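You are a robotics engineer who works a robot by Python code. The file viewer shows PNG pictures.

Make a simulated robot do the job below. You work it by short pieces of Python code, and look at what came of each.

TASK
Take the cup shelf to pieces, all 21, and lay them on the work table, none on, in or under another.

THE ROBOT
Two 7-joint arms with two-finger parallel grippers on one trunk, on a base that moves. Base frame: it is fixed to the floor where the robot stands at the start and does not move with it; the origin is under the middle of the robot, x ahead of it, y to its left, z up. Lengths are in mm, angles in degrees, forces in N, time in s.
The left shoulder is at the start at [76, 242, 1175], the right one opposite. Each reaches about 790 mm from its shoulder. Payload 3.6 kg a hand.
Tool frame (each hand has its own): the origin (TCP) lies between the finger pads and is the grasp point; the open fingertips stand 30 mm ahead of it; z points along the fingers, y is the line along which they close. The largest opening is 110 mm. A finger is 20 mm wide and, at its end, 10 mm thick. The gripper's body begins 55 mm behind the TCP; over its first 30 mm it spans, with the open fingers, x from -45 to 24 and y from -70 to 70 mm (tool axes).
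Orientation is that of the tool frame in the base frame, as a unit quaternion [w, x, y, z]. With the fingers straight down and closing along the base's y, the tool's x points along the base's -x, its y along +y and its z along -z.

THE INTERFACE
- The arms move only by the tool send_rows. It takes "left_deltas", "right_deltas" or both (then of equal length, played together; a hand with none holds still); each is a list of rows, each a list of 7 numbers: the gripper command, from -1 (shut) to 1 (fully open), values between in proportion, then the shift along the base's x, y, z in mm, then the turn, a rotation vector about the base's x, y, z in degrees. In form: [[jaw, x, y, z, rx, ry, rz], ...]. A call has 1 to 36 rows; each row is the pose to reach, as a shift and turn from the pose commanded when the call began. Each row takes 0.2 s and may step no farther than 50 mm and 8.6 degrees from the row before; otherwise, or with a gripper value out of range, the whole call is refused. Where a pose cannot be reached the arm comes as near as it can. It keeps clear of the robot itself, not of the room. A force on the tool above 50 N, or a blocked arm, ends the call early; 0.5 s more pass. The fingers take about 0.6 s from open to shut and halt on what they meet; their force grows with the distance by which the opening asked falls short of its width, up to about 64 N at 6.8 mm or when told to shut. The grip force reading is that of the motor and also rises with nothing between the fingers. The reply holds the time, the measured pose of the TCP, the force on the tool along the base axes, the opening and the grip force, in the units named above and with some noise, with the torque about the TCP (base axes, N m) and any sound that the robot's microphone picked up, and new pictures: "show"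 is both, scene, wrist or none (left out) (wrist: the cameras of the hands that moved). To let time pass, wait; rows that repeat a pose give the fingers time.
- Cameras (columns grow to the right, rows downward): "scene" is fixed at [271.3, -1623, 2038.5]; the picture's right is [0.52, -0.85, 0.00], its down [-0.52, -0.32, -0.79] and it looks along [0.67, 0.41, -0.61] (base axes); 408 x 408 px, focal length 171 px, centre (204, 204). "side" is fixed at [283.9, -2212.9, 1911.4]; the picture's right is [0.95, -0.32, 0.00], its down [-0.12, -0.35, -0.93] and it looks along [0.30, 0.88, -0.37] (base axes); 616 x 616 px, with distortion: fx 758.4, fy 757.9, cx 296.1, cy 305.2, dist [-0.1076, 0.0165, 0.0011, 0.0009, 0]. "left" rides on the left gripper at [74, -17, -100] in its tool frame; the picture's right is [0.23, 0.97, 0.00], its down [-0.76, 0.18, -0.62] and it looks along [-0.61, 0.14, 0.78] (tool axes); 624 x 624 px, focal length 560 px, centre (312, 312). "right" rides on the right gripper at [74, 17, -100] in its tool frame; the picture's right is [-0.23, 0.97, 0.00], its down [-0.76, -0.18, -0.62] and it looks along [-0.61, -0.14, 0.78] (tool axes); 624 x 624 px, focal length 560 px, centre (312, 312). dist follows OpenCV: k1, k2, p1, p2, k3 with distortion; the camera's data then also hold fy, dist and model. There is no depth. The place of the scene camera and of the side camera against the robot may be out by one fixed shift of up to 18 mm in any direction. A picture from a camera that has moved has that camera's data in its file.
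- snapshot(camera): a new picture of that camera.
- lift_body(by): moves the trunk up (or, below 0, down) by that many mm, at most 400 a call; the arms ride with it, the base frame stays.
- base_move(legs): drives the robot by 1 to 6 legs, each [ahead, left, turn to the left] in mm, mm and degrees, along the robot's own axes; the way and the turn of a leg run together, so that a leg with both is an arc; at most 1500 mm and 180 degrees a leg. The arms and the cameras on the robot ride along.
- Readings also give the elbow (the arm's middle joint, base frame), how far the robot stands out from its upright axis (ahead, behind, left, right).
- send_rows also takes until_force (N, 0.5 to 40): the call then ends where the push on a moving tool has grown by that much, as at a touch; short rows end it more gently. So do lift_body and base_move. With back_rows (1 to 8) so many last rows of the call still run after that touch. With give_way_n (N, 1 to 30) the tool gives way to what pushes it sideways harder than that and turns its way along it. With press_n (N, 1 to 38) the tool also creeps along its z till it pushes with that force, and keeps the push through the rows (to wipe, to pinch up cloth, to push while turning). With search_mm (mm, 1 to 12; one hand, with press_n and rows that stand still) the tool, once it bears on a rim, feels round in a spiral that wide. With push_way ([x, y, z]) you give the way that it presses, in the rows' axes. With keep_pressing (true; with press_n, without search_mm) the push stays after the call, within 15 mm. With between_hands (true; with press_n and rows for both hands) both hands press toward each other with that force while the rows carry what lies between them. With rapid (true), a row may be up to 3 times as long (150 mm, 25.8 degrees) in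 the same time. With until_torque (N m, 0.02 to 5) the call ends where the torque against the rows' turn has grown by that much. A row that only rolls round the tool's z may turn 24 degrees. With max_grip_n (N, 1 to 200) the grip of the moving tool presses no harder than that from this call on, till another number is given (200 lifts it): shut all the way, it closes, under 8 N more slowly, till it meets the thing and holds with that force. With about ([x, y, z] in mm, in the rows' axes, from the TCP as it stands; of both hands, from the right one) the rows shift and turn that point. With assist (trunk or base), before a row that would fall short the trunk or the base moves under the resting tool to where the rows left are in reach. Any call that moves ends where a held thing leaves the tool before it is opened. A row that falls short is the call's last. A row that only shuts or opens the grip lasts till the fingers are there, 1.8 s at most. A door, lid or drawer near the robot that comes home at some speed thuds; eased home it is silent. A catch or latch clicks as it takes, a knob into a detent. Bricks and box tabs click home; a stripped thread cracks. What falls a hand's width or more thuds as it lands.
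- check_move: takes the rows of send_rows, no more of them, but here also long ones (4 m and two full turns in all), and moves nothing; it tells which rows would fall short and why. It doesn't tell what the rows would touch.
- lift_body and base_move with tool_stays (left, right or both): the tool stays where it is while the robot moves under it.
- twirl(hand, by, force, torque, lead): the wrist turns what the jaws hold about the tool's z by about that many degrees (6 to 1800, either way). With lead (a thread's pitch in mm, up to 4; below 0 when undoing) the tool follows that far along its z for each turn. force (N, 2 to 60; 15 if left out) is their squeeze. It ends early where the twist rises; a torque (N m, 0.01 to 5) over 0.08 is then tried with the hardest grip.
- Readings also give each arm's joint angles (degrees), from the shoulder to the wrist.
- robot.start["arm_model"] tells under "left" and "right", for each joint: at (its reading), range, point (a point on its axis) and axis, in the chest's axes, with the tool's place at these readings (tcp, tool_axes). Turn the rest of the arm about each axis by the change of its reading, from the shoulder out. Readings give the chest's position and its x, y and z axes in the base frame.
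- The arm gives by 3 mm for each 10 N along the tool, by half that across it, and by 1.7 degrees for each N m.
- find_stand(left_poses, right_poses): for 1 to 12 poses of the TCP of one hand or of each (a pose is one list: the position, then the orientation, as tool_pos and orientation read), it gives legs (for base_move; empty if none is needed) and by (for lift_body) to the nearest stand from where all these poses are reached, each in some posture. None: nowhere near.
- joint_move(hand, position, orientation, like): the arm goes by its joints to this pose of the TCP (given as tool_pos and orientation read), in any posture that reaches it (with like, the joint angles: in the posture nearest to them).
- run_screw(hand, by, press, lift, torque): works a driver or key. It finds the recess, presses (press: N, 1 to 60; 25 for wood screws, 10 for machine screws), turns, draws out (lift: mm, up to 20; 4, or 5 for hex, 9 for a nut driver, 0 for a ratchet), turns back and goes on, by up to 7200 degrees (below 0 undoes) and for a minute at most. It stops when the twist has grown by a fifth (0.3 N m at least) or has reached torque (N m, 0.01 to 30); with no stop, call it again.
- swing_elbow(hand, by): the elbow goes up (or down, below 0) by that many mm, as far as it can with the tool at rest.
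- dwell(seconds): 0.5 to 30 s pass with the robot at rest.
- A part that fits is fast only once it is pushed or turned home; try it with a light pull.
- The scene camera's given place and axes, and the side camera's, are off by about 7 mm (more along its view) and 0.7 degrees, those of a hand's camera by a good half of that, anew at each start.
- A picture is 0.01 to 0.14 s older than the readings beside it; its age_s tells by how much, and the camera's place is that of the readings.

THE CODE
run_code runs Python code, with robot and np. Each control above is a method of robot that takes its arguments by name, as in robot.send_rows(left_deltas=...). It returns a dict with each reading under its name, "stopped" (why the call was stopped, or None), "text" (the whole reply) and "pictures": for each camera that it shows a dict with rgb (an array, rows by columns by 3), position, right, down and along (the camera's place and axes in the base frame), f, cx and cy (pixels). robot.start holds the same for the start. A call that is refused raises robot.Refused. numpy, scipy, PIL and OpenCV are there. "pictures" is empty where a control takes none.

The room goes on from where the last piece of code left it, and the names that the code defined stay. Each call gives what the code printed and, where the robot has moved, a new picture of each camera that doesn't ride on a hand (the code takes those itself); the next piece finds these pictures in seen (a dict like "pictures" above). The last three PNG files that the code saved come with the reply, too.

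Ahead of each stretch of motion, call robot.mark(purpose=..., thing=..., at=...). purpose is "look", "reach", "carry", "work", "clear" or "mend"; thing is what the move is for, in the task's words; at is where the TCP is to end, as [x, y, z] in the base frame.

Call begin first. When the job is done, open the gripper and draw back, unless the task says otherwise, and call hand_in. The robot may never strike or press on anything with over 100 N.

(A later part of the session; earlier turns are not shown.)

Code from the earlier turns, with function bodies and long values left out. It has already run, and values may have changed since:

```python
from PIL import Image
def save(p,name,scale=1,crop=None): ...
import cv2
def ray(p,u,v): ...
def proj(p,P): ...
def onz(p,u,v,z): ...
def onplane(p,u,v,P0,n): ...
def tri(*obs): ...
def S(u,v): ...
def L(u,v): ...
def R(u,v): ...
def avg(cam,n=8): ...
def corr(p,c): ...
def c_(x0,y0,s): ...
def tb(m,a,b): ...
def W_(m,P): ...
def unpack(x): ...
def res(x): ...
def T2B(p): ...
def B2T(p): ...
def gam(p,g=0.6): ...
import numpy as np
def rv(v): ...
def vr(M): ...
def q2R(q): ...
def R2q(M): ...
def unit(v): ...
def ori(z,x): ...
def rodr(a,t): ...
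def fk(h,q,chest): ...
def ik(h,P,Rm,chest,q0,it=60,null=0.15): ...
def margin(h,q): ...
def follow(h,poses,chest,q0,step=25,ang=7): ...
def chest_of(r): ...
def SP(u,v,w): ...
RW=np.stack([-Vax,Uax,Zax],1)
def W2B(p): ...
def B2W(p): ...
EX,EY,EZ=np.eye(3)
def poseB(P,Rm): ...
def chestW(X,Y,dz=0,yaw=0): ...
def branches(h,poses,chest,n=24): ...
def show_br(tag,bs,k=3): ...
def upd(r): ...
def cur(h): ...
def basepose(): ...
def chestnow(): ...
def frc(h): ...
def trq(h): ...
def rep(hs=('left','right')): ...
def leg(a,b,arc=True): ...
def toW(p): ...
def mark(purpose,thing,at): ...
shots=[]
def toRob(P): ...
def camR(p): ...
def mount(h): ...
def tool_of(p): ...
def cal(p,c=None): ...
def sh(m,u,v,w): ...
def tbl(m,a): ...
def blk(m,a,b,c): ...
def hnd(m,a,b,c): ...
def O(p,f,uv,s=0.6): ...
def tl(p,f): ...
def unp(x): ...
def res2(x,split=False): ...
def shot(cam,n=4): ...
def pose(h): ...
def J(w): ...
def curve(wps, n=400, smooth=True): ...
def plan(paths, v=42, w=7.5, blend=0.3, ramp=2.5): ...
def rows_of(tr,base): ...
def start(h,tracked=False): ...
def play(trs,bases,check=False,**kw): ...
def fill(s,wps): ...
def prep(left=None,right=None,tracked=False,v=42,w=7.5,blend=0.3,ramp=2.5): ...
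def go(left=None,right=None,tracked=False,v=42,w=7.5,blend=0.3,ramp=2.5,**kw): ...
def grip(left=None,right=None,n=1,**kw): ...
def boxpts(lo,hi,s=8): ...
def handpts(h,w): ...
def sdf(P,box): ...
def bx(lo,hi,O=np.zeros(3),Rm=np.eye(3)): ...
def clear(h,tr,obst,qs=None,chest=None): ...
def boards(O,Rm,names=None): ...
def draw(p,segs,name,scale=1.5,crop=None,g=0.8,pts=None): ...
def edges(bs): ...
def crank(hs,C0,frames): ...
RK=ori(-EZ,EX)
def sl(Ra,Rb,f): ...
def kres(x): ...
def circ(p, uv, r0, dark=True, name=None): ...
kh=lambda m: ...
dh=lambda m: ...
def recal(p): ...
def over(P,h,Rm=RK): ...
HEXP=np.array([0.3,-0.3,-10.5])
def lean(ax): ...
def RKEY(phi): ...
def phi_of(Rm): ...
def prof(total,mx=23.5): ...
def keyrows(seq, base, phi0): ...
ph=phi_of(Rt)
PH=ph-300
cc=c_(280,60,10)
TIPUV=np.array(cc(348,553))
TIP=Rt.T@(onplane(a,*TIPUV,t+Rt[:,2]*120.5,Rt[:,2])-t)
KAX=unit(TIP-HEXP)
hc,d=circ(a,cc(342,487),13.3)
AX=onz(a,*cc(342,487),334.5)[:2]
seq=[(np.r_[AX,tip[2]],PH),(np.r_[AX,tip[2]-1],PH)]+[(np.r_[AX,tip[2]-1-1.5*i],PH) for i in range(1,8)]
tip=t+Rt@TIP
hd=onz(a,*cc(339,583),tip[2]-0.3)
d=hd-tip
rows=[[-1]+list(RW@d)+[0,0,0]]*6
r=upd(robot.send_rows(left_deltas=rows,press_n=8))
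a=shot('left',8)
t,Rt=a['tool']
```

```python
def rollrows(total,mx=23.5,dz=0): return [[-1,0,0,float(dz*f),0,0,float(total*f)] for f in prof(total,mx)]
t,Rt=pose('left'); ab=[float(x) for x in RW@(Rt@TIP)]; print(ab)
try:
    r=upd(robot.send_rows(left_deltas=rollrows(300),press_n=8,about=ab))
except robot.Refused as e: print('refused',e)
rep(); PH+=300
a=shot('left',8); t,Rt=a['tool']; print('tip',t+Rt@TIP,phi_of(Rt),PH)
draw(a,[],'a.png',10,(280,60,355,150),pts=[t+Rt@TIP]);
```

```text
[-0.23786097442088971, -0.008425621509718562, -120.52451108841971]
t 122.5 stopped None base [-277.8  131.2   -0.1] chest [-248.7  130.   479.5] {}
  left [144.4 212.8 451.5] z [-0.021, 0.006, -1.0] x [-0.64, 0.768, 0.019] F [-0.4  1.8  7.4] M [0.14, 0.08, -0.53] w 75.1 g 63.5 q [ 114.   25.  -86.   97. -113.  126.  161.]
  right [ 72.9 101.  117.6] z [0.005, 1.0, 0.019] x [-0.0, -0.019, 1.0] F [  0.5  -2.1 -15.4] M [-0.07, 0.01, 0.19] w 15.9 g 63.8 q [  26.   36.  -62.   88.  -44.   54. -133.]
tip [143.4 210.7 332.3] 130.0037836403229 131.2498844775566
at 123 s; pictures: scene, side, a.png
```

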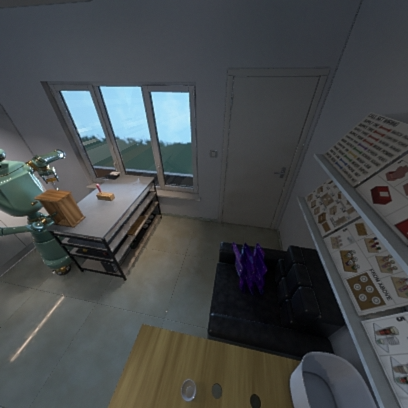

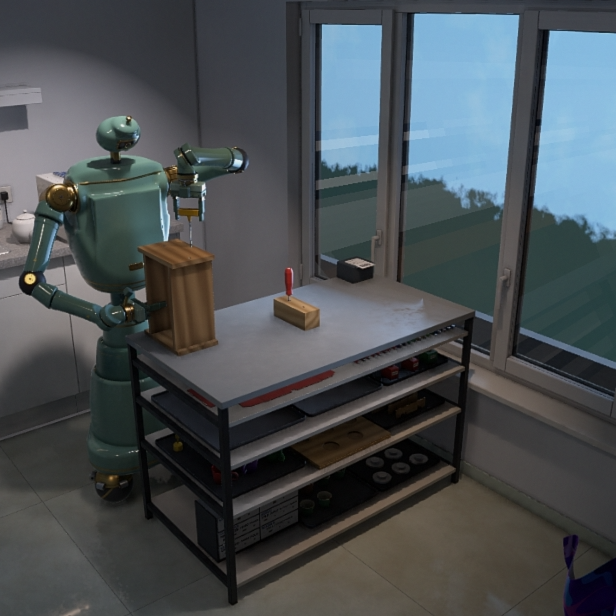

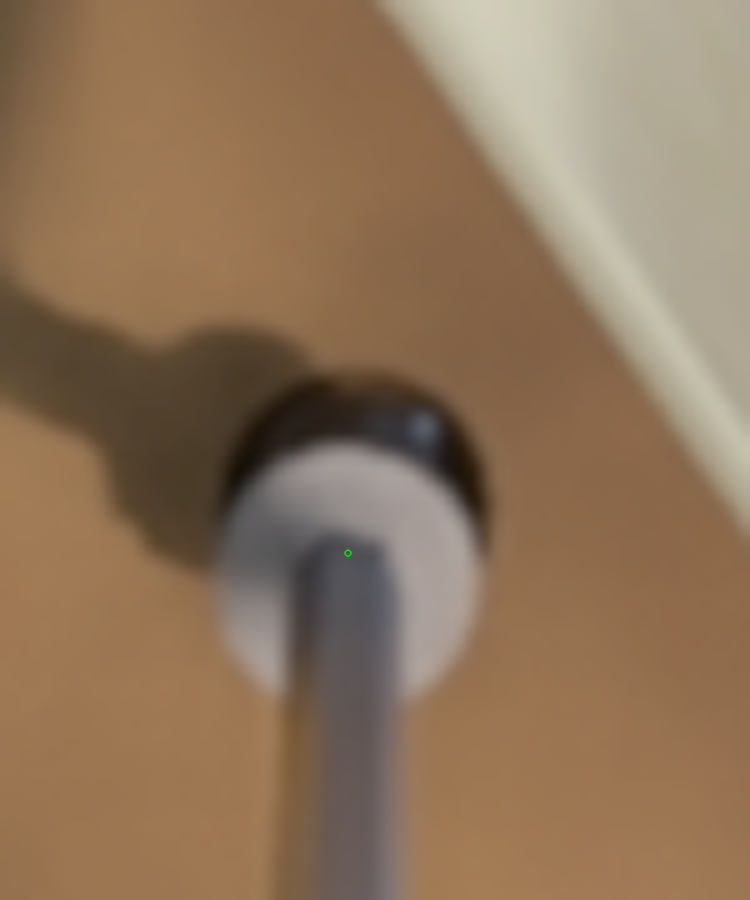

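```python
from scipy.ndimage import map_coordinates as mc, gaussian_filter as gfl
def headpx(p,guess,rad=13.45,span=6,skip=32):
    im=gfl(np.sqrt(p['rgb'].astype(float)),(0.6,0.6,0))
    th=np.radians(np.arange(90+skip,450-skip,6.)); cs,sn=np.cos(th),np.sin(th)*1.02
    def sc(cx,cy,r):
        cx=np.asarray(cx)[...,None]; cy=np.asarray(cy)[...,None]
        f=lambda rr:np.stack([mc(im[...,k],[cy+rr*sn,cx+rr*cs],order=1) for k in range(3)],-1)
        return np.sqrt(np.linalg.norm(f(r-.8)-f(r+.8),axis=-1)).mean(-1)
    c=np.array(guess,float)
    for sp,stp in((span,.5),(.6,.1)):
        X,Y=np.meshgrid(c[0]+np.arange(-sp,sp+1e-6,stp),c[1]+np.arange(-sp,sp+1e-6,stp)); s=sc(X,Y,rad); i=np.unravel_index(s.argmax(),s.shape); c=np.array([X[i],Y[i]])
    return c
SEAT=np.array([314.6,117.7]); print(headpx(a,SEAT))
def about_tip(): t,Rt=pose('left'); return [float(x) for x in RW@(Rt@TIP)]
zs=(t+Rt@TIP)[2]
rows=[[-1,0,0,4,0,0,-2],[-1,0,0,8,0,0,-2]]+[[-1,0,0,8,0,0,float(-2-298*f)] for f in prof(298)]+[[-1,0,0,6.5,0,0,-300]]
r=upd(robot.send_rows(left_deltas=rows,about=about_tip())); PH-=300; rep()
a=shot('left',6); t,Rt=a['tool']; tip=t+Rt@TIP; print('tip',tip,phi_of(Rt),PH,'above seat',tip[2]-zs)
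hp=headpx(a,SEAT-[0,3]); hd=onz(a,*hp,zs+3); print(hp,hd,hd-tip)
draw(a,[],'a.png',10,(280,60,355,150),pts=[tip,hd]);
```

```text
[314.1 117.5]
t 127.3 stopped None base [-277.8  131.2   -0.1] chest [-248.1  129.7  479.3] {}
  left [144.5 212.5 456.3] z [-0.02, -0.02, -1.0] x [-0.98, -0.199, 0.023] F [-1.   0.2 -0.8] M [-0.03, -0.02, -0.02] w 75.1 g 63.8 q [ 127.   25. -101.   97.  -94.  109. -134.]
  right [ 72.8 101.6 117.7] z [0.006, 1.0, 0.02] x [0.001, -0.02, 1.0] F [ -1.2   0.7 -13.3] M [-0.06, 0.01, 0.06] w 15.9 g 63.9 q [  26.   36.  -62.   88.  -44.   53. -133.]
tip [144.  211.9 336.5] -168.67226400286137 -168.7501155224434 above seat 4.187429544586166
[314.7 116.2] [144.8 212.4 335.3] [ 0.8  0.5 -1.2]
at 127 s; pictures: scene, side, a.png
```

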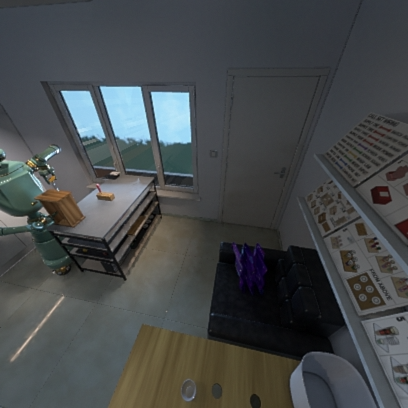

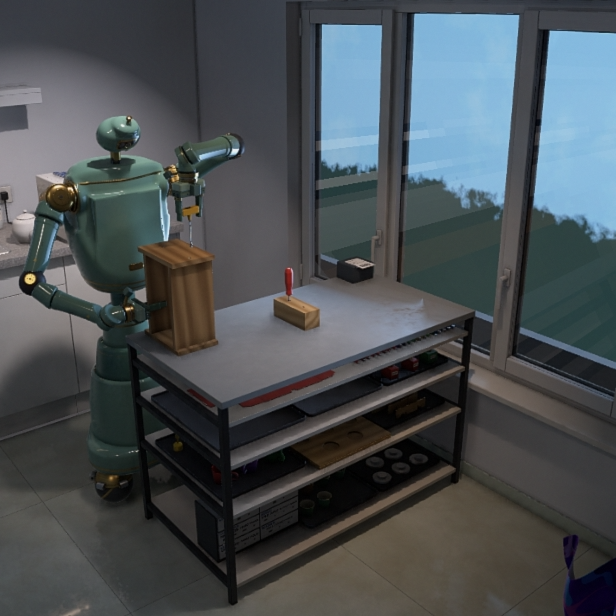

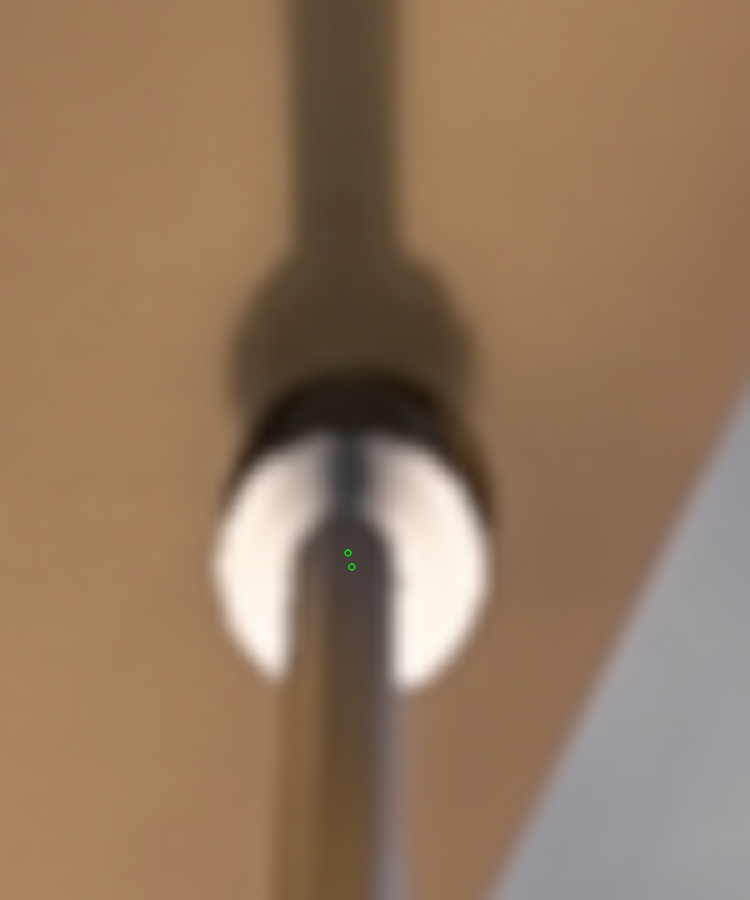

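```python
def shaftx(p,y0=131,y1=150):
    im=gfl(np.sqrt(p['rgb'].astype(float)),(0.6,0.6,0)); ys=np.arange(y0,y1); best=None
    xs=np.arange(308,320,.1); sc=[]
    for x in xs:
        xc=x-0.035*(ys-115); hw=5.5+0.03*(ys-115); s=0
        for sg in(-1,1):
            f=lambda o:np.stack([mc(im[...,k],[ys,xc+sg*(hw+o)],order=1) for k in range(3)],-1)
            s+=np.sqrt(np.linalg.norm(f(-.8)-f(.8),axis=-1)).mean()
        sc.append(s)
    return xs[np.argmax(sc)]
print([round(shaftx(p),1) for p in shots[-8:]])
def right_ease(target=4):
    dz=float(np.clip(-(target-frc('right')[2])*0.13,-2.5,2.5)); return [-1,0,0,dz,0,0,0]
r=upd(robot.send_rows(right_deltas=[right_ease()]*2)); rep(('right',))
```

```text
[np.float64(315.7), np.float64(316.4), np.float64(314.8), np.float64(313.4), np.float64(313.8), np.float64(313.8), np.float64(314.3), np.float64(313.6)]
t 127.9 stopped None base [-277.8  131.2   -0.1] chest [-249.2  128.9  479.9] {}
  right [ 72.4 100.6 116.4] z [0.01, 1.0, 0.02] x [-0.001, -0.02, 1.0] F [-1.3 -1.9 -7.2] M [0.23, 0.05, 0.1] w 15.9 g 64.1 q [  26.   35.  -62.   88.  -44.   53. -134.]
at 128 s; pictures: scene, side
```

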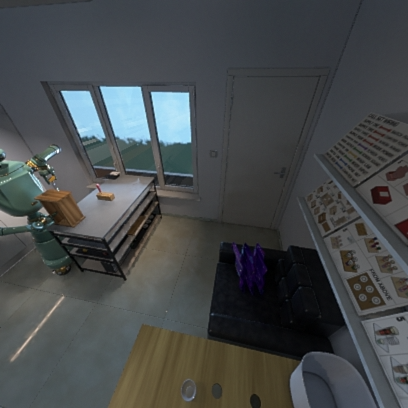

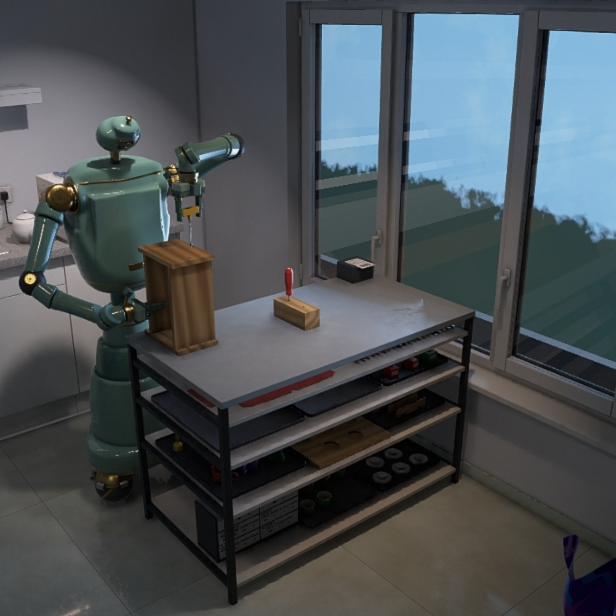

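```python
ST=dict(zs=zs,log=[],ims=[])
def crop(p,pts=None): return draw(p,[],'/tmp/x.png',4,(280,70,350,150),pts=pts)
def aim(depth=3):
    a=shot('left',4); t,Rt=a['tool']; tip=t+Rt@TIP; h=tip[2]-ST['zs']
    hp=headpx(a,SEAT-[0,0.8*h]); hd=onz(a,*hp,ST['zs']+depth)
    ref=onz(a,*(proj(a,np.r_[tip[:2],ST['zs']+depth])+[0.1,0.4]),ST['zs']+depth)
    d=hd-ref; d[2]=0; ST['ims'].append(crop(a,[tip,hd])); return d,h,tip
def forward(d,h,turn=300,press=8):
    global PH
    db=[float(x) for x in RW@d]; dz=float(-(h+0.8))
    rows=[[-1,db[0],db[1],dz*0.45,0,0,0],[-1,db[0],db[1],dz,0,0,0]]+[[-1,db[0],db[1],dz,0,0,float(turn*f)] for f in prof(turn)]
    r=upd(robot.send_rows(left_deltas=rows,press_n=press,about=about_tip())); PH+=turn
    a=shot('left',4); t,Rt=a['tool']; tip=t+Rt@TIP; rise=tip[2]-ST['zs']; ST['zs']=tip[2]; hp=headpx(a,SEAT,span=4); ST['ims'].append(crop(a,[tip]))
    snd=[l for l in r['text'].split('\n') if 'sound' in l or 'heard' in l]
    print('d',d[:2].round(1),'h',round(h,1),'-> tip',tip,'rise',round(rise,1),'Mz',round(trq('left')[2],2),'F',frc('left'),'seat px',(hp-SEAT),'Fr',frc('right'),r['stopped'] or '',snd or '')
    return rise,trq('left')[2],r['stopped']
def back(turn=300):
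    global PH
    rows=[[-1,0,0,4,0,0,-2],[-1,0,0,8,0,0,-2]]+[[-1,0,0,8,0,0,float(-2-(turn-2)*f)] for f in prof(turn-2)]; rows[-1][3]=6.5
    kw={}
    if not -4<frc('right')[2]<12: kw['right_deltas']=[right_ease()]*len(rows)
    if kw:  # about would refer to the right hand, so turn about the tip by hand
        ab=np.array(about_tip())
        for w_ in rows: w_[1:4]=[float(x) for x in np.array(w_[1:4])+ab-rv(w_[4:7])@ab]
    else: kw['about']=about_tip()
    r=upd(robot.send_rows(left_deltas=rows,**kw)); PH-=turn
    if r['stopped']: print('STOP',r['stopped'])
    return r['stopped']
def sheet(n=12,name='a.png'):
    ims=ST['ims'][-n:]; ims=ims+[np.zeros_like(ims[0])]*((-len(ims))%4)
    Image.fromarray(np.vstack([np.hstack(ims[i:i+4]) for i in range(0,len(ims),4)])).save(name)
mark('work','screw',np.r_[AX,480])
for i in range(4):
    d,h,tip=aim()
    if np.linalg.norm(d)>3: print('off',d); break
    rise,M,stp=forward(d,h)
    if stp or abs(M)<0.05 or not 1<rise<4: break
    if back(): break
sheet(8); rep()
```

```text
d [0.8 0.2] h 3.1 -> tip [143.9 211.4 333. ] rise 0.6 Mz -0.46 F [-0.4  2.5  8. ] seat px [-0.8 -0.2] Fr [ 3.2  0.  -3.2]  
t 131.7 stopped None base [-277.7  131.3   -0.1] chest [-249.5  129.5  479.8] {}
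  left [143.8 213.3 455.2] z [-0.02, 0.011, -1.0] x [-0.643, 0.766, 0.021] F [-0.4  2.5  8. ] M [0.2, 0.08, -0.46] w 75.1 g 64.0 q [ 116.   25.  -87.   97. -112.  125.  161.]
  right [ 72.  100.4 116.4] z [0.003, 1.0, 0.022] x [0.0, -0.022, 1.0] F [ 3.2  0.  -3.2] M [0.99, -0.13, 0.66] w 16.0 g 64.5 q [  26.   35.  -62.   88.  -44.   54. -134.]
at 132 s; pictures: scene, side, x.png, a.png
```

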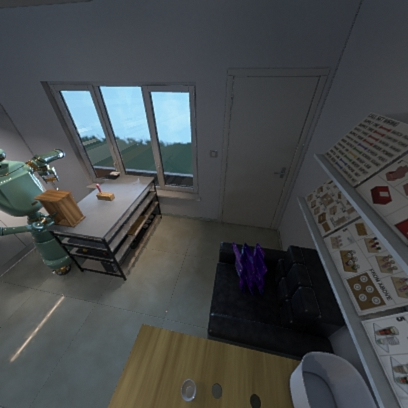

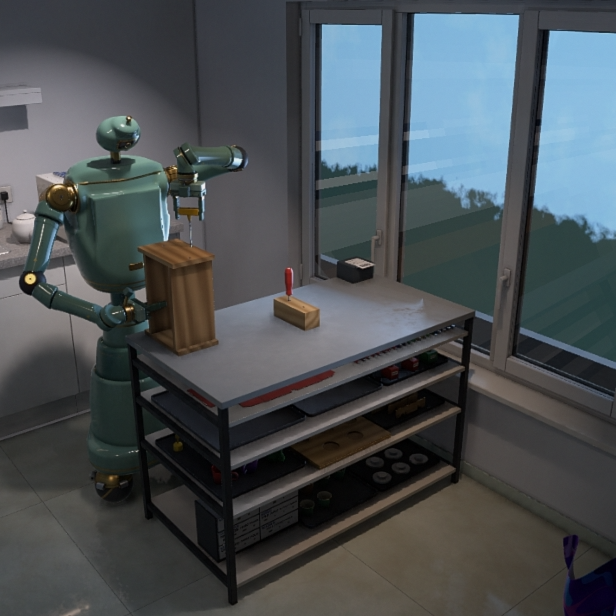

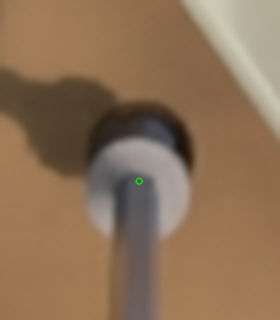

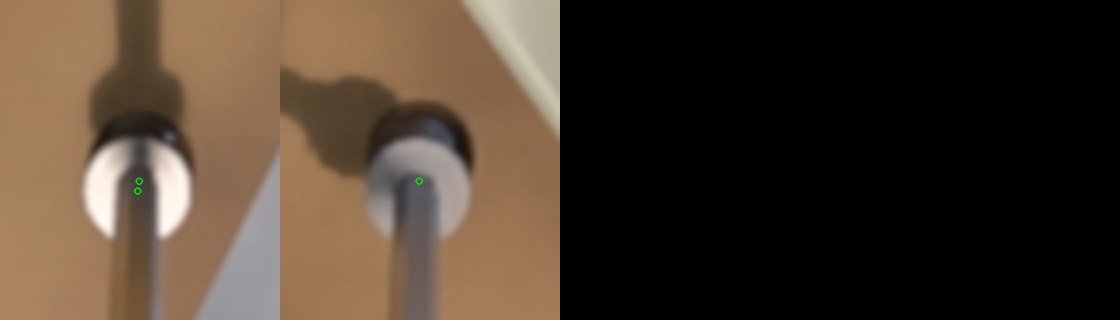

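```python
def crop(p,pts=None,box=(280,70,350,150),s=4):
    return cv2.resize(gam(p,.8)['rgb'][box[1]:box[3],box[0]:box[2]],None,fx=s,fy=s,interpolation=cv2.INTER_CUBIC)
SEAT=np.array([314.0,117.6])
def aim(h=3.5,gain=0.7):
    a=shot('left',4); t,Rt=a['tool']; tip=t+Rt@TIP
    hp=headpx(a,SEAT-[0,0.8*h]); z=tip[2]-h+3
    d=onz(a,*hp,z)-onz(a,*(SEAT-[-0.03*h,0.8*h]),z); d[2]=0; ST['ims'].append(crop(a)); return d*gain,h,tip
def strokes(n,first_back=True,stop_t=0.03):
    for i in range(n):
        if (i or first_back) and back(): break
        d,h,tip=aim()
        if np.linalg.norm(d)>2.2: print('off',d); break
        rise,M,stp=forward(d,h); ST['n']=ST.get('n',0)+1
        if stp or abs(M)<stop_t: break
ST['n']=2
strokes(5); sheet(12); rep()
```

```text
d [-1.2  0.3] h 3.5 -> tip [142.6 212.5 334.4] rise 1.4 Mz -0.45 F [-0.1  2.1  7.2] seat px [-0.8  0.3] Fr [-0.6 -1.8  0.1]  
d [-1.7  0.4] h 3.5 -> tip [141.7 213.6 336.4] rise 2.0 Mz -0.41 F [-0.2  2.5  6.7] seat px [-1.2  0.5] Fr [-0.7 -1.2  0. ]  
d [-0.9  0.2] h 3.5 -> tip [143.1 212.5 339.2] rise 2.8 Mz -0.39 F [-0.7  0.6  7.4] seat px [-1.3  0.4] Fr [-0.9  2.   0.4]  
d [-0.8  0.6] h 3.5 -> tip [142.3 212.6 341. ] rise 1.7 Mz -0.33 F [-0.7  1.6  7. ] seat px [-1.8  0.7] Fr [-1.4 -1.1 -0.5]  
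d [-0.7 -0.2] h 3.5 -> tip [143.4 213.1 340.8] rise -0.2 Mz -0.35 F [0.1 1.7 8.8] seat px [-2.   0.9] Fr [-1.2 -2.  -0.2]  
t 171.0 stopped None base [-277.7  131.3   -0.1] chest [-249.1  129.1  479.2] {}
  left [143.7 213.3 460.1] z [-0.02, 0.009, -1.0] x [-0.654, 0.756, 0.019] F [0.1 1.7 8.8] M [0.22, 0.0, -0.35] w 75.1 g 64.0 q [ 118.   25.  -88.   96. -109.  124.  162.]
  right [ 73.  101.7 117.1] z [0.008, 0.999, 0.032] x [0.0, -0.032, 1.0] F [-1.2 -2.  -0.2] M [0.46, -0.01, 0.31] w 15.9 g 64.3 q [  26.   35.  -62.   87.  -44.   55. -134.]
at 171 s; pictures: scene, side, a.png
```

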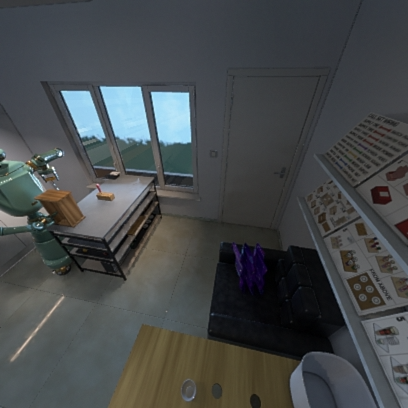

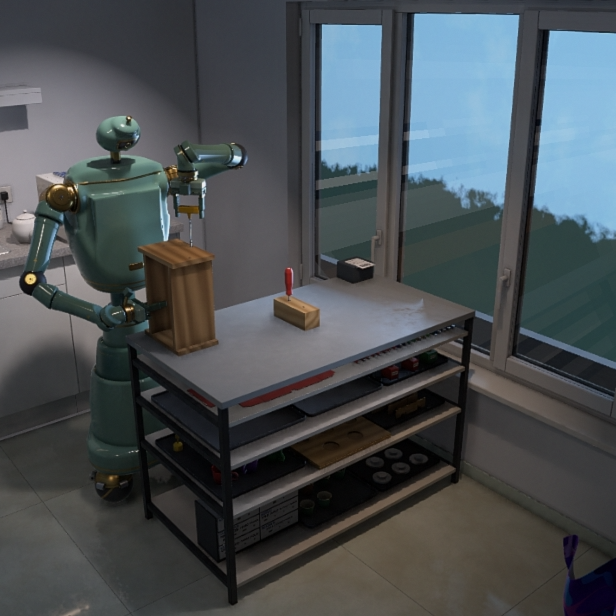

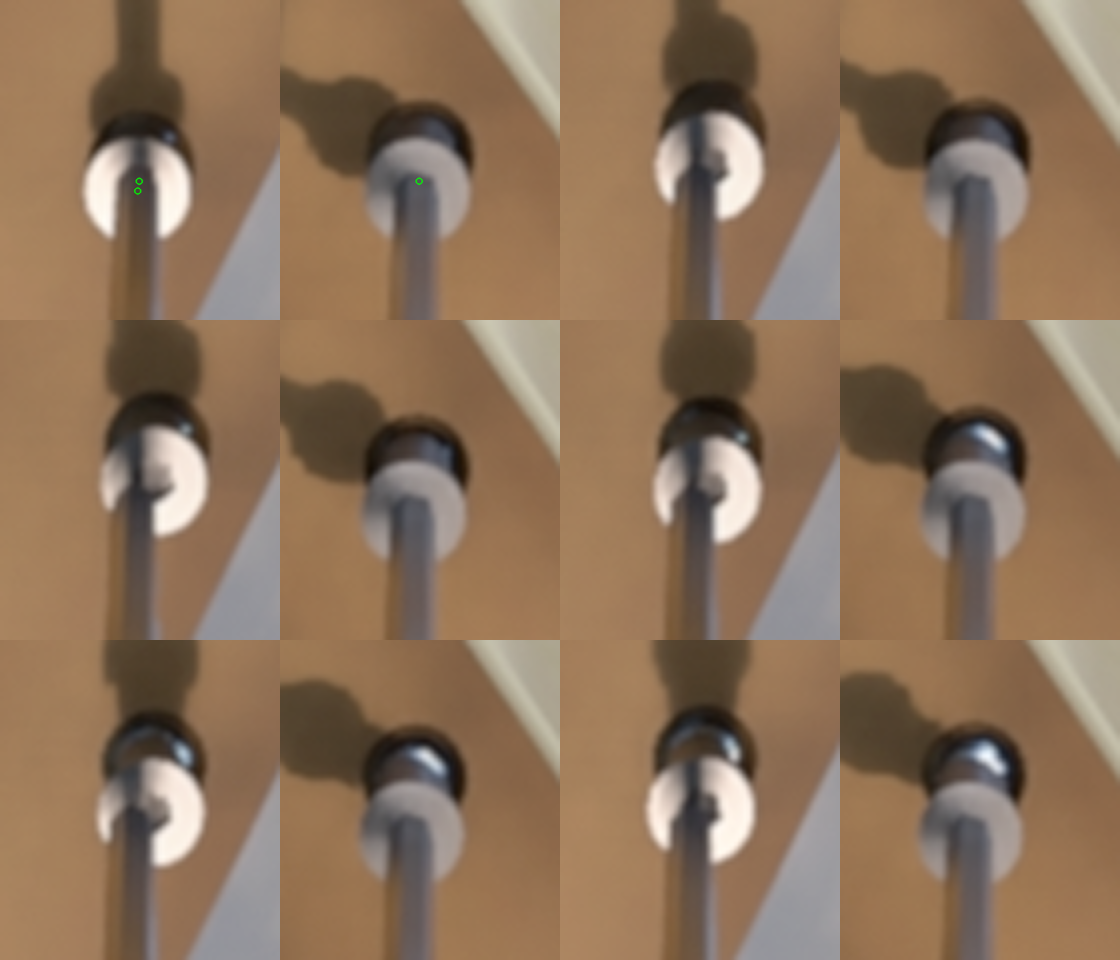

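```python
SEAT=np.array([312.1,118.4])
def update_tip(a):
    global TIP,KAX
    t,Rt=a['tool']; TIP=Rt.T@(onplane(a,*SEAT,t+Rt[:,2]*117.3,Rt[:,2])-t); KAX=unit(TIP-HEXP); TIP=TIP+KAX*3.2
update_tip(shots[-1]); print(TIP)
def forward(d,h,turn=300,press=8,tilt=None):
    global PH,SEAT
    db=[float(x) for x in RW@d]; dz=float(-(h+0.8))
    rows=[[-1,db[0],db[1],dz*0.3,0,0,0],[-1,db[0],db[1],dz,0,0,0]]+[[-1,db[0],db[1],dz,0,0,float(turn*f)] for f in prof(turn)]
    r=upd(robot.send_rows(left_deltas=rows,press_n=press)); PH+=turn
    a=shot('left',4); t,Rt=a['tool']; tip=t+Rt@TIP; rise=tip[2]-ST['zs']; ST['zs']=tip[2]; hp=headpx(a,SEAT,span=2.5); ST['ims'].append(crop(a))
    snd=[l for l in r['text'].split('\n') if 'sound' in l or 'heard' in l]; M=trq('left')[2]
    print(ST['n']+1,'d',d[:2].round(1),'-> tip',tip,'rise',round(rise,1),'z',round(cur('left')[0][2],1),'Mz',round(M,2),'F',frc('left'),'seat px',hp,'Fr',frc('right'),r['stopped'] or '',snd or '')
    if abs(M)>0.08 and np.abs(hp-SEAT).max()<2: SEAT=(SEAT+hp)/2; update_tip(a)
    return rise,M,r['stopped']
def back(turn=300,relean=True):
    global PH
    t,Rt=pose('left')
    rows=[[-1,0,0,4,0,0,-2],[-1,0,0,8,0,0,-2]]+[[-1,0,0,8,0,0,float(-2-(turn-2)*f)] for f in prof(turn-2)]; rows[-1][3]=6.5
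    kw={}
    if not -4<frc('right')[2]<12: kw['right_deltas']=[right_ease()]*len(rows)
    r=upd(robot.send_rows(left_deltas=rows,**kw)); PH-=turn
    if r['stopped']: print('STOP',r['stopped'])
    return r['stopped']
def aim(h=4,gain=0.9):
    a=shot('left',4); t,Rt=a['tool']; tip=t+Rt@TIP
    hp=headpx(a,SEAT-[0,0.8*h],span=7); z=tip[2]-h+3
    d=onz(a,*hp,z)-onz(a,*(SEAT-[-0.03*h,0.8*h]),z); d[2]=0; ST['ims'].append(crop(a)); ST['lean']=(Rt@KAX)[:2]*120
    return d*gain,h,tip
def strokes(n,first_back=True,stop_t=0.03):
    for i in range(n):
        if (i or first_back) and back(): break
        d,h,tip=aim(); print('   lean',ST['lean'],end=' ')
        if np.linalg.norm(d)>3: print('off',d); break
        rise,M,stp=forward(d,h); ST['n']=ST.get('n',0)+1
        if stp or abs(M)<stop_t: break
strokes(4); sheet(8); rep()
```

```text
[ -2.4   0.8 120.5]
   lean [ 0.6 -1. ] 8 d [-1.1  0.5] -> tip [141.6 210.9 342.9] rise 2.2 z 463.9 Mz -0.02 F [ 0.3 -0.2  8.4] seat px [314.9 117.5] Fr [-0.1 -0.6 -1.2]  
t 178.7 stopped None base [-277.8  131.2   -0.1] chest [-248.9  128.9  479.2] {}
  left [142.  213.6 463.9] z [-0.021, 0.004, -1.0] x [-0.654, 0.756, 0.017] F [ 0.3 -0.2  8.4] M [0.03, -0.01, -0.02] w 75.1 g 63.7 q [ 118.   25.  -88.   96. -109.  124.  161.]
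  right [ 73.  101.7 117.1] z [0.006, 0.999, 0.031] x [-0.001, -0.031, 1.0] F [-0.1 -0.6 -1.2] M [0.49, 0.0, 0.29] w 15.9 g 63.7 q [  26.   35.  -62.   87.  -44.   54. -134.]
at 179 s; pictures: scene, side, a.png
```

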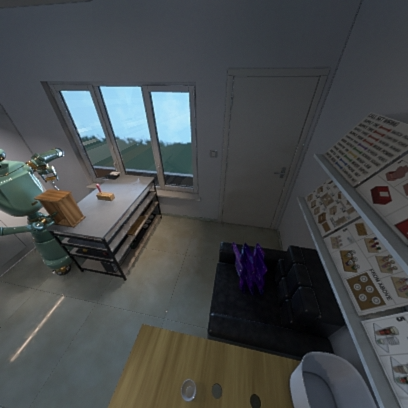

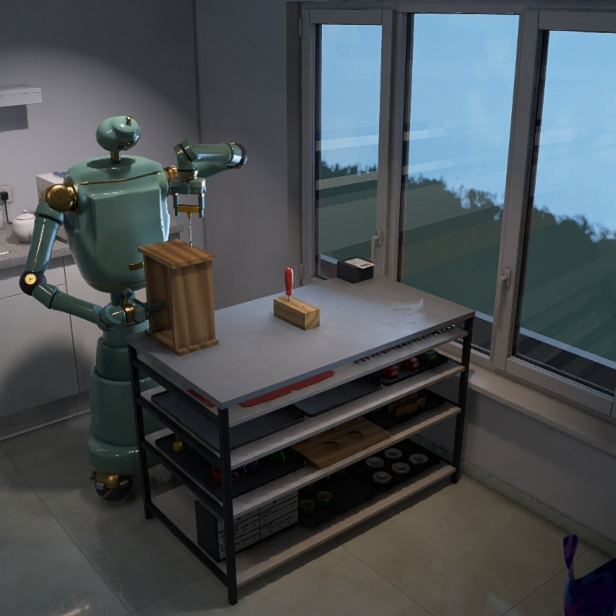

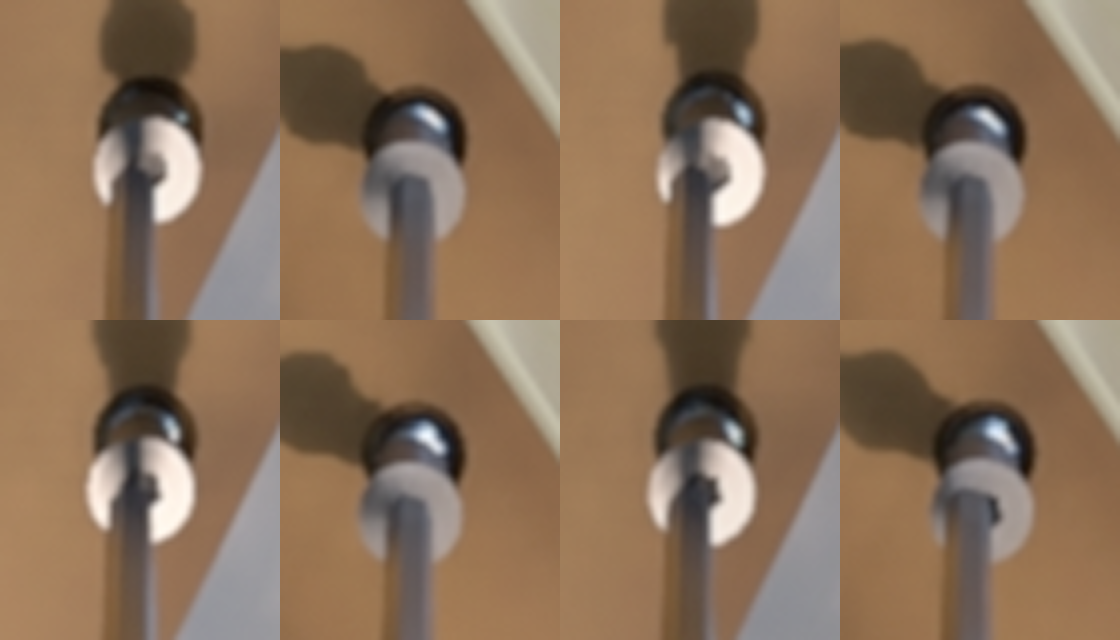

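```python
def latF():
    M=trq('left'); return np.array([-M[1],M[0],0])/0.1205
def back(turn=302,d=np.zeros(3),net=2.0,up=8):
    global PH
    db=[float(x) for x in RW@d]
    rows=[[-1,0,0,up/2,0,0,-2],[-1,db[0],db[1],up,0,0,-2]]+[[-1,db[0],db[1],up,0,0,float(-2-(turn-2)*f)] for f in prof(turn-2)]
    rows[-1][3]=up-0.3*(up-net); rows+=[[-1,db[0],db[1],up-0.7*(up-net),0,0,-turn],[-1,db[0],db[1],net,0,0,-turn]]
    kw={}
    if not -4<frc('right')[2]<12: kw['right_deltas']=[right_ease()]*len(rows)
    r=upd(robot.send_rows(left_deltas=rows,**kw)); PH-=turn
    if r['stopped']: print('STOP',r['stopped'])
    return r['stopped']
def state(show=True):
    a=shot('left',4); t,Rt=a['tool']; tip=t+Rt@TIP; hp=headpx(a,SEAT-[0,1],span=5); ST['ims'].append(crop(a))
    off=onz(a,*hp,tip[2])-onz(a,*(SEAT-[-0.1,2.5]),tip[2])
    if show: print('   Fz',round(frc('left')[2],1),'lat',latF()[:2],'px',hp,'off if on top',off[:2],'tip',tip,'lean',(Rt@KAX)[:2]*120)
    return frc('left')[2],hp,off
back(300,np.array([1.2,0.5,0]),net=-1,up=6); state(); sheet(4)
```

```text
Traceback (most recent call last):
  File "code43", line 19, in <module>
    back(300,np.array([1.2,0.5,0]),net=-1,up=6); state(); sheet(4)
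    ~~~~^^^^^^^^^^^^^^^^^^^^^^^^^^^^^^^^^^^^^^^
  File "code43", line 11, in back
    r=upd(robot.send_rows(left_deltas=rows,**kw)); PH-=turn
          ~~~~~~~~~~~~~~~^^^^^^^^^^^^^^^^^^^^^^^
Refused: row 17 steps farther than a row can; nothing moved
at 179 s; pictures: scene, side
```

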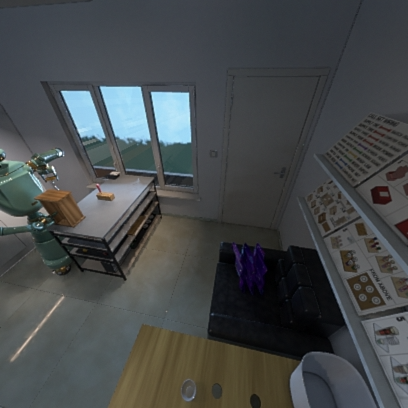

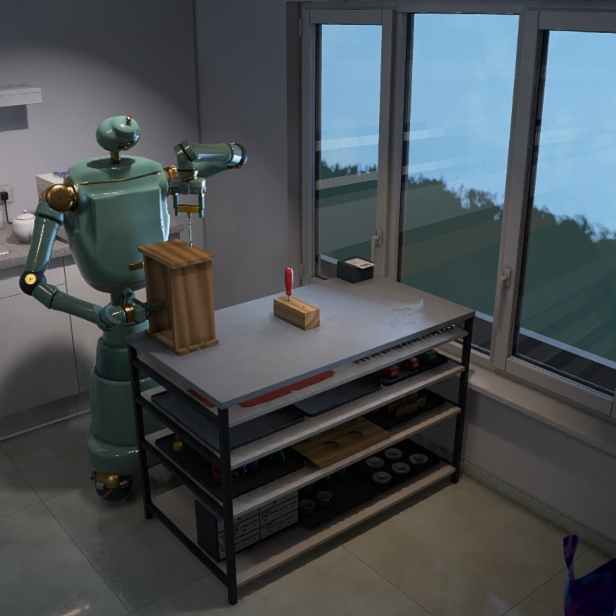

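```python
def back(turn=302,d=np.zeros(3),net=2.0,up=8):
    global PH
    db=[float(x) for x in RW@d]
    rows=[[-1,0,0,up/2,0,0,-2],[-1,db[0],db[1],up,0,0,-2]]+[[-1,db[0],db[1],up,0,0,float(-2-(turn-2)*f)] for f in prof(turn-2)]
    rows+=[[-1,db[0],db[1],up-0.55*(up-net),0,0,-turn],[-1,db[0],db[1],net,0,0,-turn]]
    kw={}
    if not -4<frc('right')[2]<12: kw['right_deltas']=[right_ease()]*len(rows)
    r=upd(robot.send_rows(left_deltas=rows,**kw)); PH-=turn
    if r['stopped']: print('STOP',r['stopped'])
    return r['stopped']
back(300,np.array([1.2,0.5,0]),net=-1,up=6); state(); sheet(4)
```

```text
Fz 2.8 lat [-1.9  0.2] px [311.4 119. ] off if on top [1.2 0.2] tip [143.2 213.4 341. ] lean [ 0.  -0.9]
at 183 s; pictures: scene, side, a.png
```

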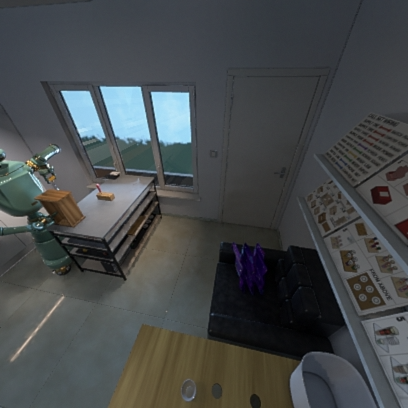

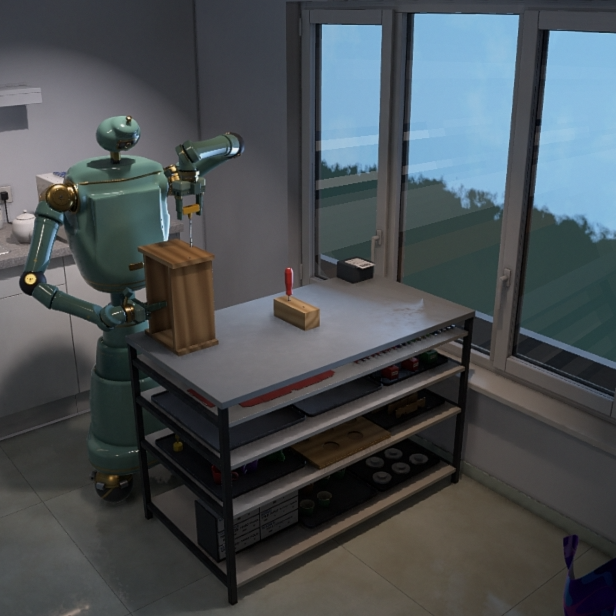

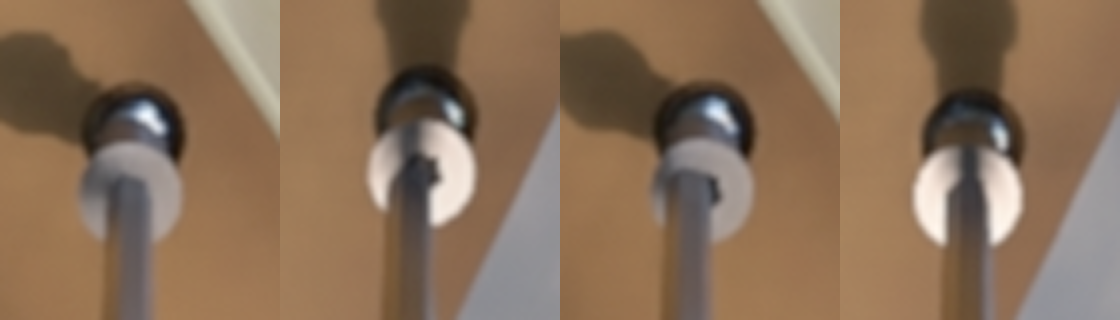

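```python
def forward(turn=302,press=7,gain=0.3):
    global PH,SEAT
    db=[float(x) for x in RW@np.clip(latF()*gain,-1,1)]
    rows=[[-1,db[0],db[1],-1,0,0,4]]+[[-1,db[0],db[1],-1,0,0,float(4+(turn-4)*f)] for f in prof(turn-4)]
    r=upd(robot.send_rows(left_deltas=rows,press_n=press)); PH+=turn; ST['n']+=1
    a=shot('left',4); t,Rt=a['tool']; tip=t+Rt@TIP; hp=headpx(a,SEAT,span=2.5); ST['ims'].append(crop(a)); M=trq('left')[2]
    snd=[l for l in r['text'].split('\n') if 'sound' in l or 'heard' in l]
    z=(tip[2]+cur('left')[0][2]-120.5)/2; ST['log'].append((z,M))
    print(ST['n'],'z',round(z,1),'Mz',round(M,2),'Fz',round(frc('left')[2],1),'lat',latF()[:2],'px',hp,'Fr',frc('right'),r['stopped'] or '',snd or '')
    if abs(M)>0.08 and np.abs(hp-SEAT).max()<2: SEAT=(SEAT+hp)/2; update_tip(a)
    return M,r['stopped']
def strokes(n,first_back=True,stop_t=0.04):
    for i in range(n):
        if i or first_back:
            if back(): return 'stop'
            Fz,hp,off=state()
            if Fz>6: return 'not seated'
        M,stp=forward()
        if stp: return 'stop'
        if abs(M)<stop_t: return 'no torque'
    return 'go on'
print(strokes(5,False)); sheet(12)
```

```text
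9 z 343.2 Mz -0.31 Fz 8.5 lat [-0.9  0.3] px [311.7 118.7] Fr [-0.2  1.6  0.5]  
   Fz 12.0 lat [-0.8  1.2] px [313.7 113.7] off if on top [-1.1  0.2] tip [145.  211.9 346.2] lean [ 0.8 -0.3]
not seated
at 191 s; pictures: scene, side, a.png
```

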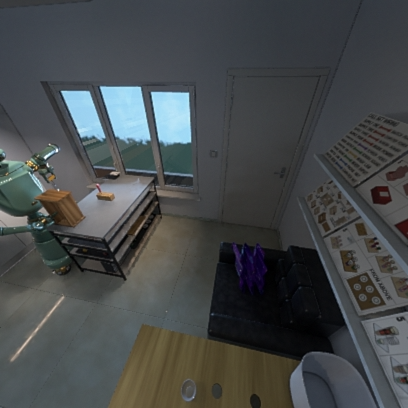

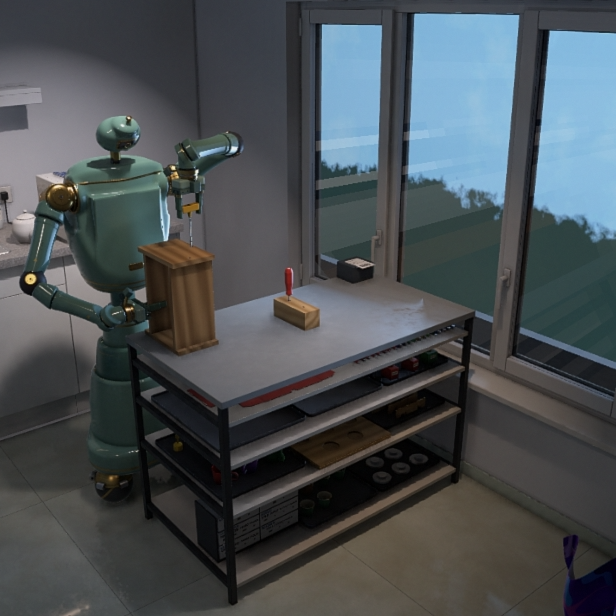

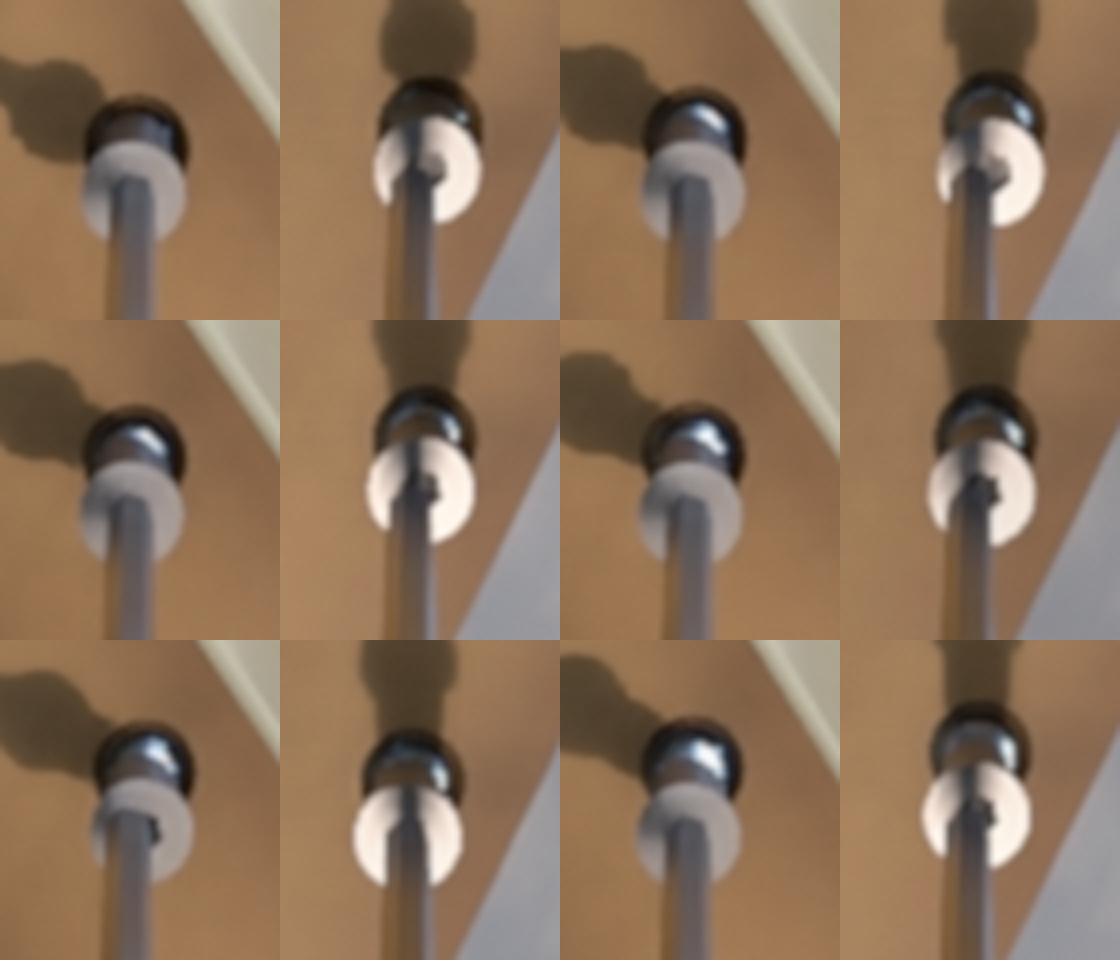

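```python
FF=np.zeros(3)
def reseat(off,dphi=0):
    global PH
    e=off*[1,1,0]+0.5*latF(); db=[float(x) for x in RW@e]; up=float(max(frc('left')[2],0)*0.3+1.2)
    r=upd(robot.send_rows(left_deltas=[[-1,0,0,up,0,0,0],[-1,db[0],db[1],up,0,0,dphi],[-1,db[0],db[1],up/2,0,0,dphi],[-1,db[0],db[1],0,0,0,dphi]])); PH+=dphi
    return e
def strokes(n,first_back=True,stop_t=0.04,turn=302):
    global FF
    for i in range(n):
        if i or first_back:
            if back(turn,d=FF): return 'stop'
            Fz,hp,off=state(); e=np.zeros(3)
            if Fz>6:
                e=reseat(off); Fz,hp,off=state()
                if Fz>6: return 'not seated'
            e=e+0.5*latF(); FF=np.clip(FF+0.4*e,-1.5,1.5); print('   FF',FF[:2])
        M,stp=forward(turn,gain=0.45)
        if stp: return 'stop'
        if abs(M)<stop_t: return 'no torque'
    return 'go on'
Fz,hp,off=state(); e=reseat(off); Fz,hp,off=state()
FF=np.array([-0.6,0.4,0])
if Fz<6: print(strokes(4,False))
sheet(12)
```

```text
Fz 12.0 lat [-0.8  1.2] px [313.7 113.7] off if on top [-1.1  0.2] tip [145.  211.9 346.2] lean [ 0.8 -0.3]
   Fz 1.5 lat [ 0.3 -1.2] px [311.3 119. ] off if on top [1.1 0.2] tip [142.6 212.7 343.7] lean [ 0.7 -0.7]
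10 z 345.7 Mz -0.24 Fz 8.7 lat [1.4 0.2] px [311.7 118.6] Fr [ 1.3 -0.2 -2.6]  
   Fz 1.9 lat [ 0.5 -0. ] px [311.3 118.3] off if on top [0.9 0.1] tip [142.4 213.7 347.1] lean [ 1.  -0.9]
   FF [-0.5  0.4]
11 z 348.7 Mz -0.09 Fz 7.1 lat [ 1.8 -0. ] px [311.5 118.4] Fr [-0.3  0.6 -1.5]  
   Fz 1.2 lat [ 0.7 -1.6] px [311.3 118.5] off if on top [1.  0.2] tip [143.9 213.4 349.6] lean [ 1.4 -1.4]
   FF [-0.4  0.1]
12 z 351.3 Mz -0.14 Fz 6.2 lat [ 1.4 -0.3] px [311.7 118. ] Fr [-1.1  0.7  0.5]  
   Fz 0.7 lat [1.5 0.5] px [311.3 118.2] off if on top [1.  0.2] tip [141.7 213.7 351.2] lean [ 1.7 -1.1]
   FF [-0.1  0.2]
13 z 353.4 Mz -0.09 Fz 8.5 lat [0.5 0.4] px [311.7 117.9] Fr [-0.5  0.4 -3.2]  
go on
at 219 s; pictures: scene, side, a.png
```

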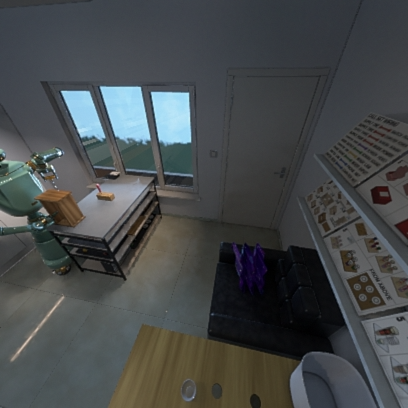

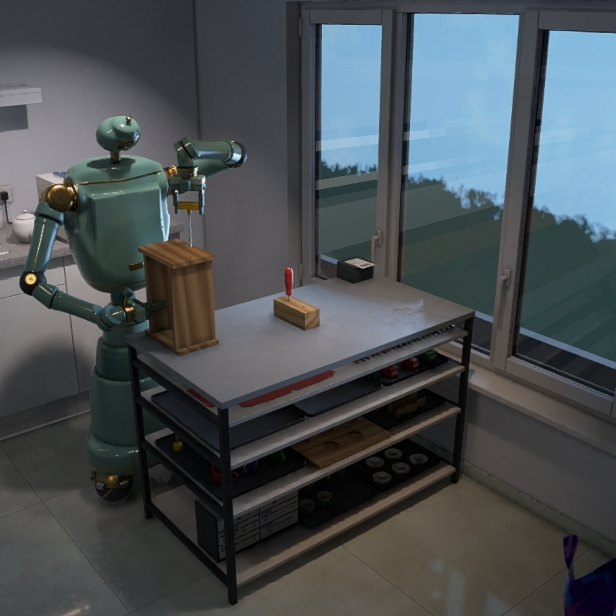

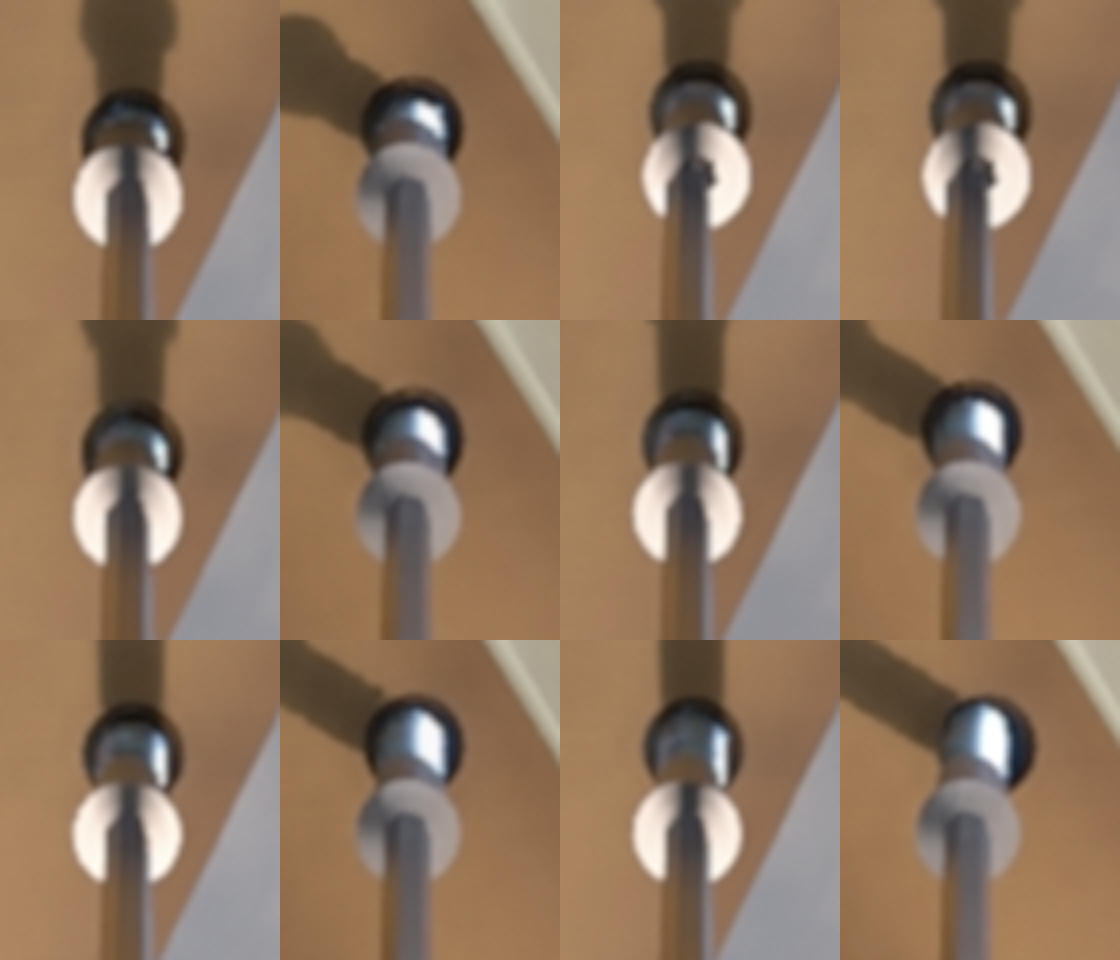

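```python
FF=np.array([-0.2,0.2,0])
print(strokes(1,True)); sheet(4)
a=shots[-1]; save(gam(a,.7),'b.png',10,(280,60,355,150))
```

```text
Fz 3.8 lat [0.2 0. ] px [311.3 118.2] off if on top [1.  0.2] tip [143.5 213.4 353.9] lean [ 0.5 -1.4]
   FF [-0.2  0.2]
14 z 353.7 Mz 0.0 Fz 4.6 lat [0.6 0.3] px [311.4 118. ] Fr [-0.4 -0.1 -2.6]  
no torque
at 227 s; pictures: scene, side, a.png, b.png
```

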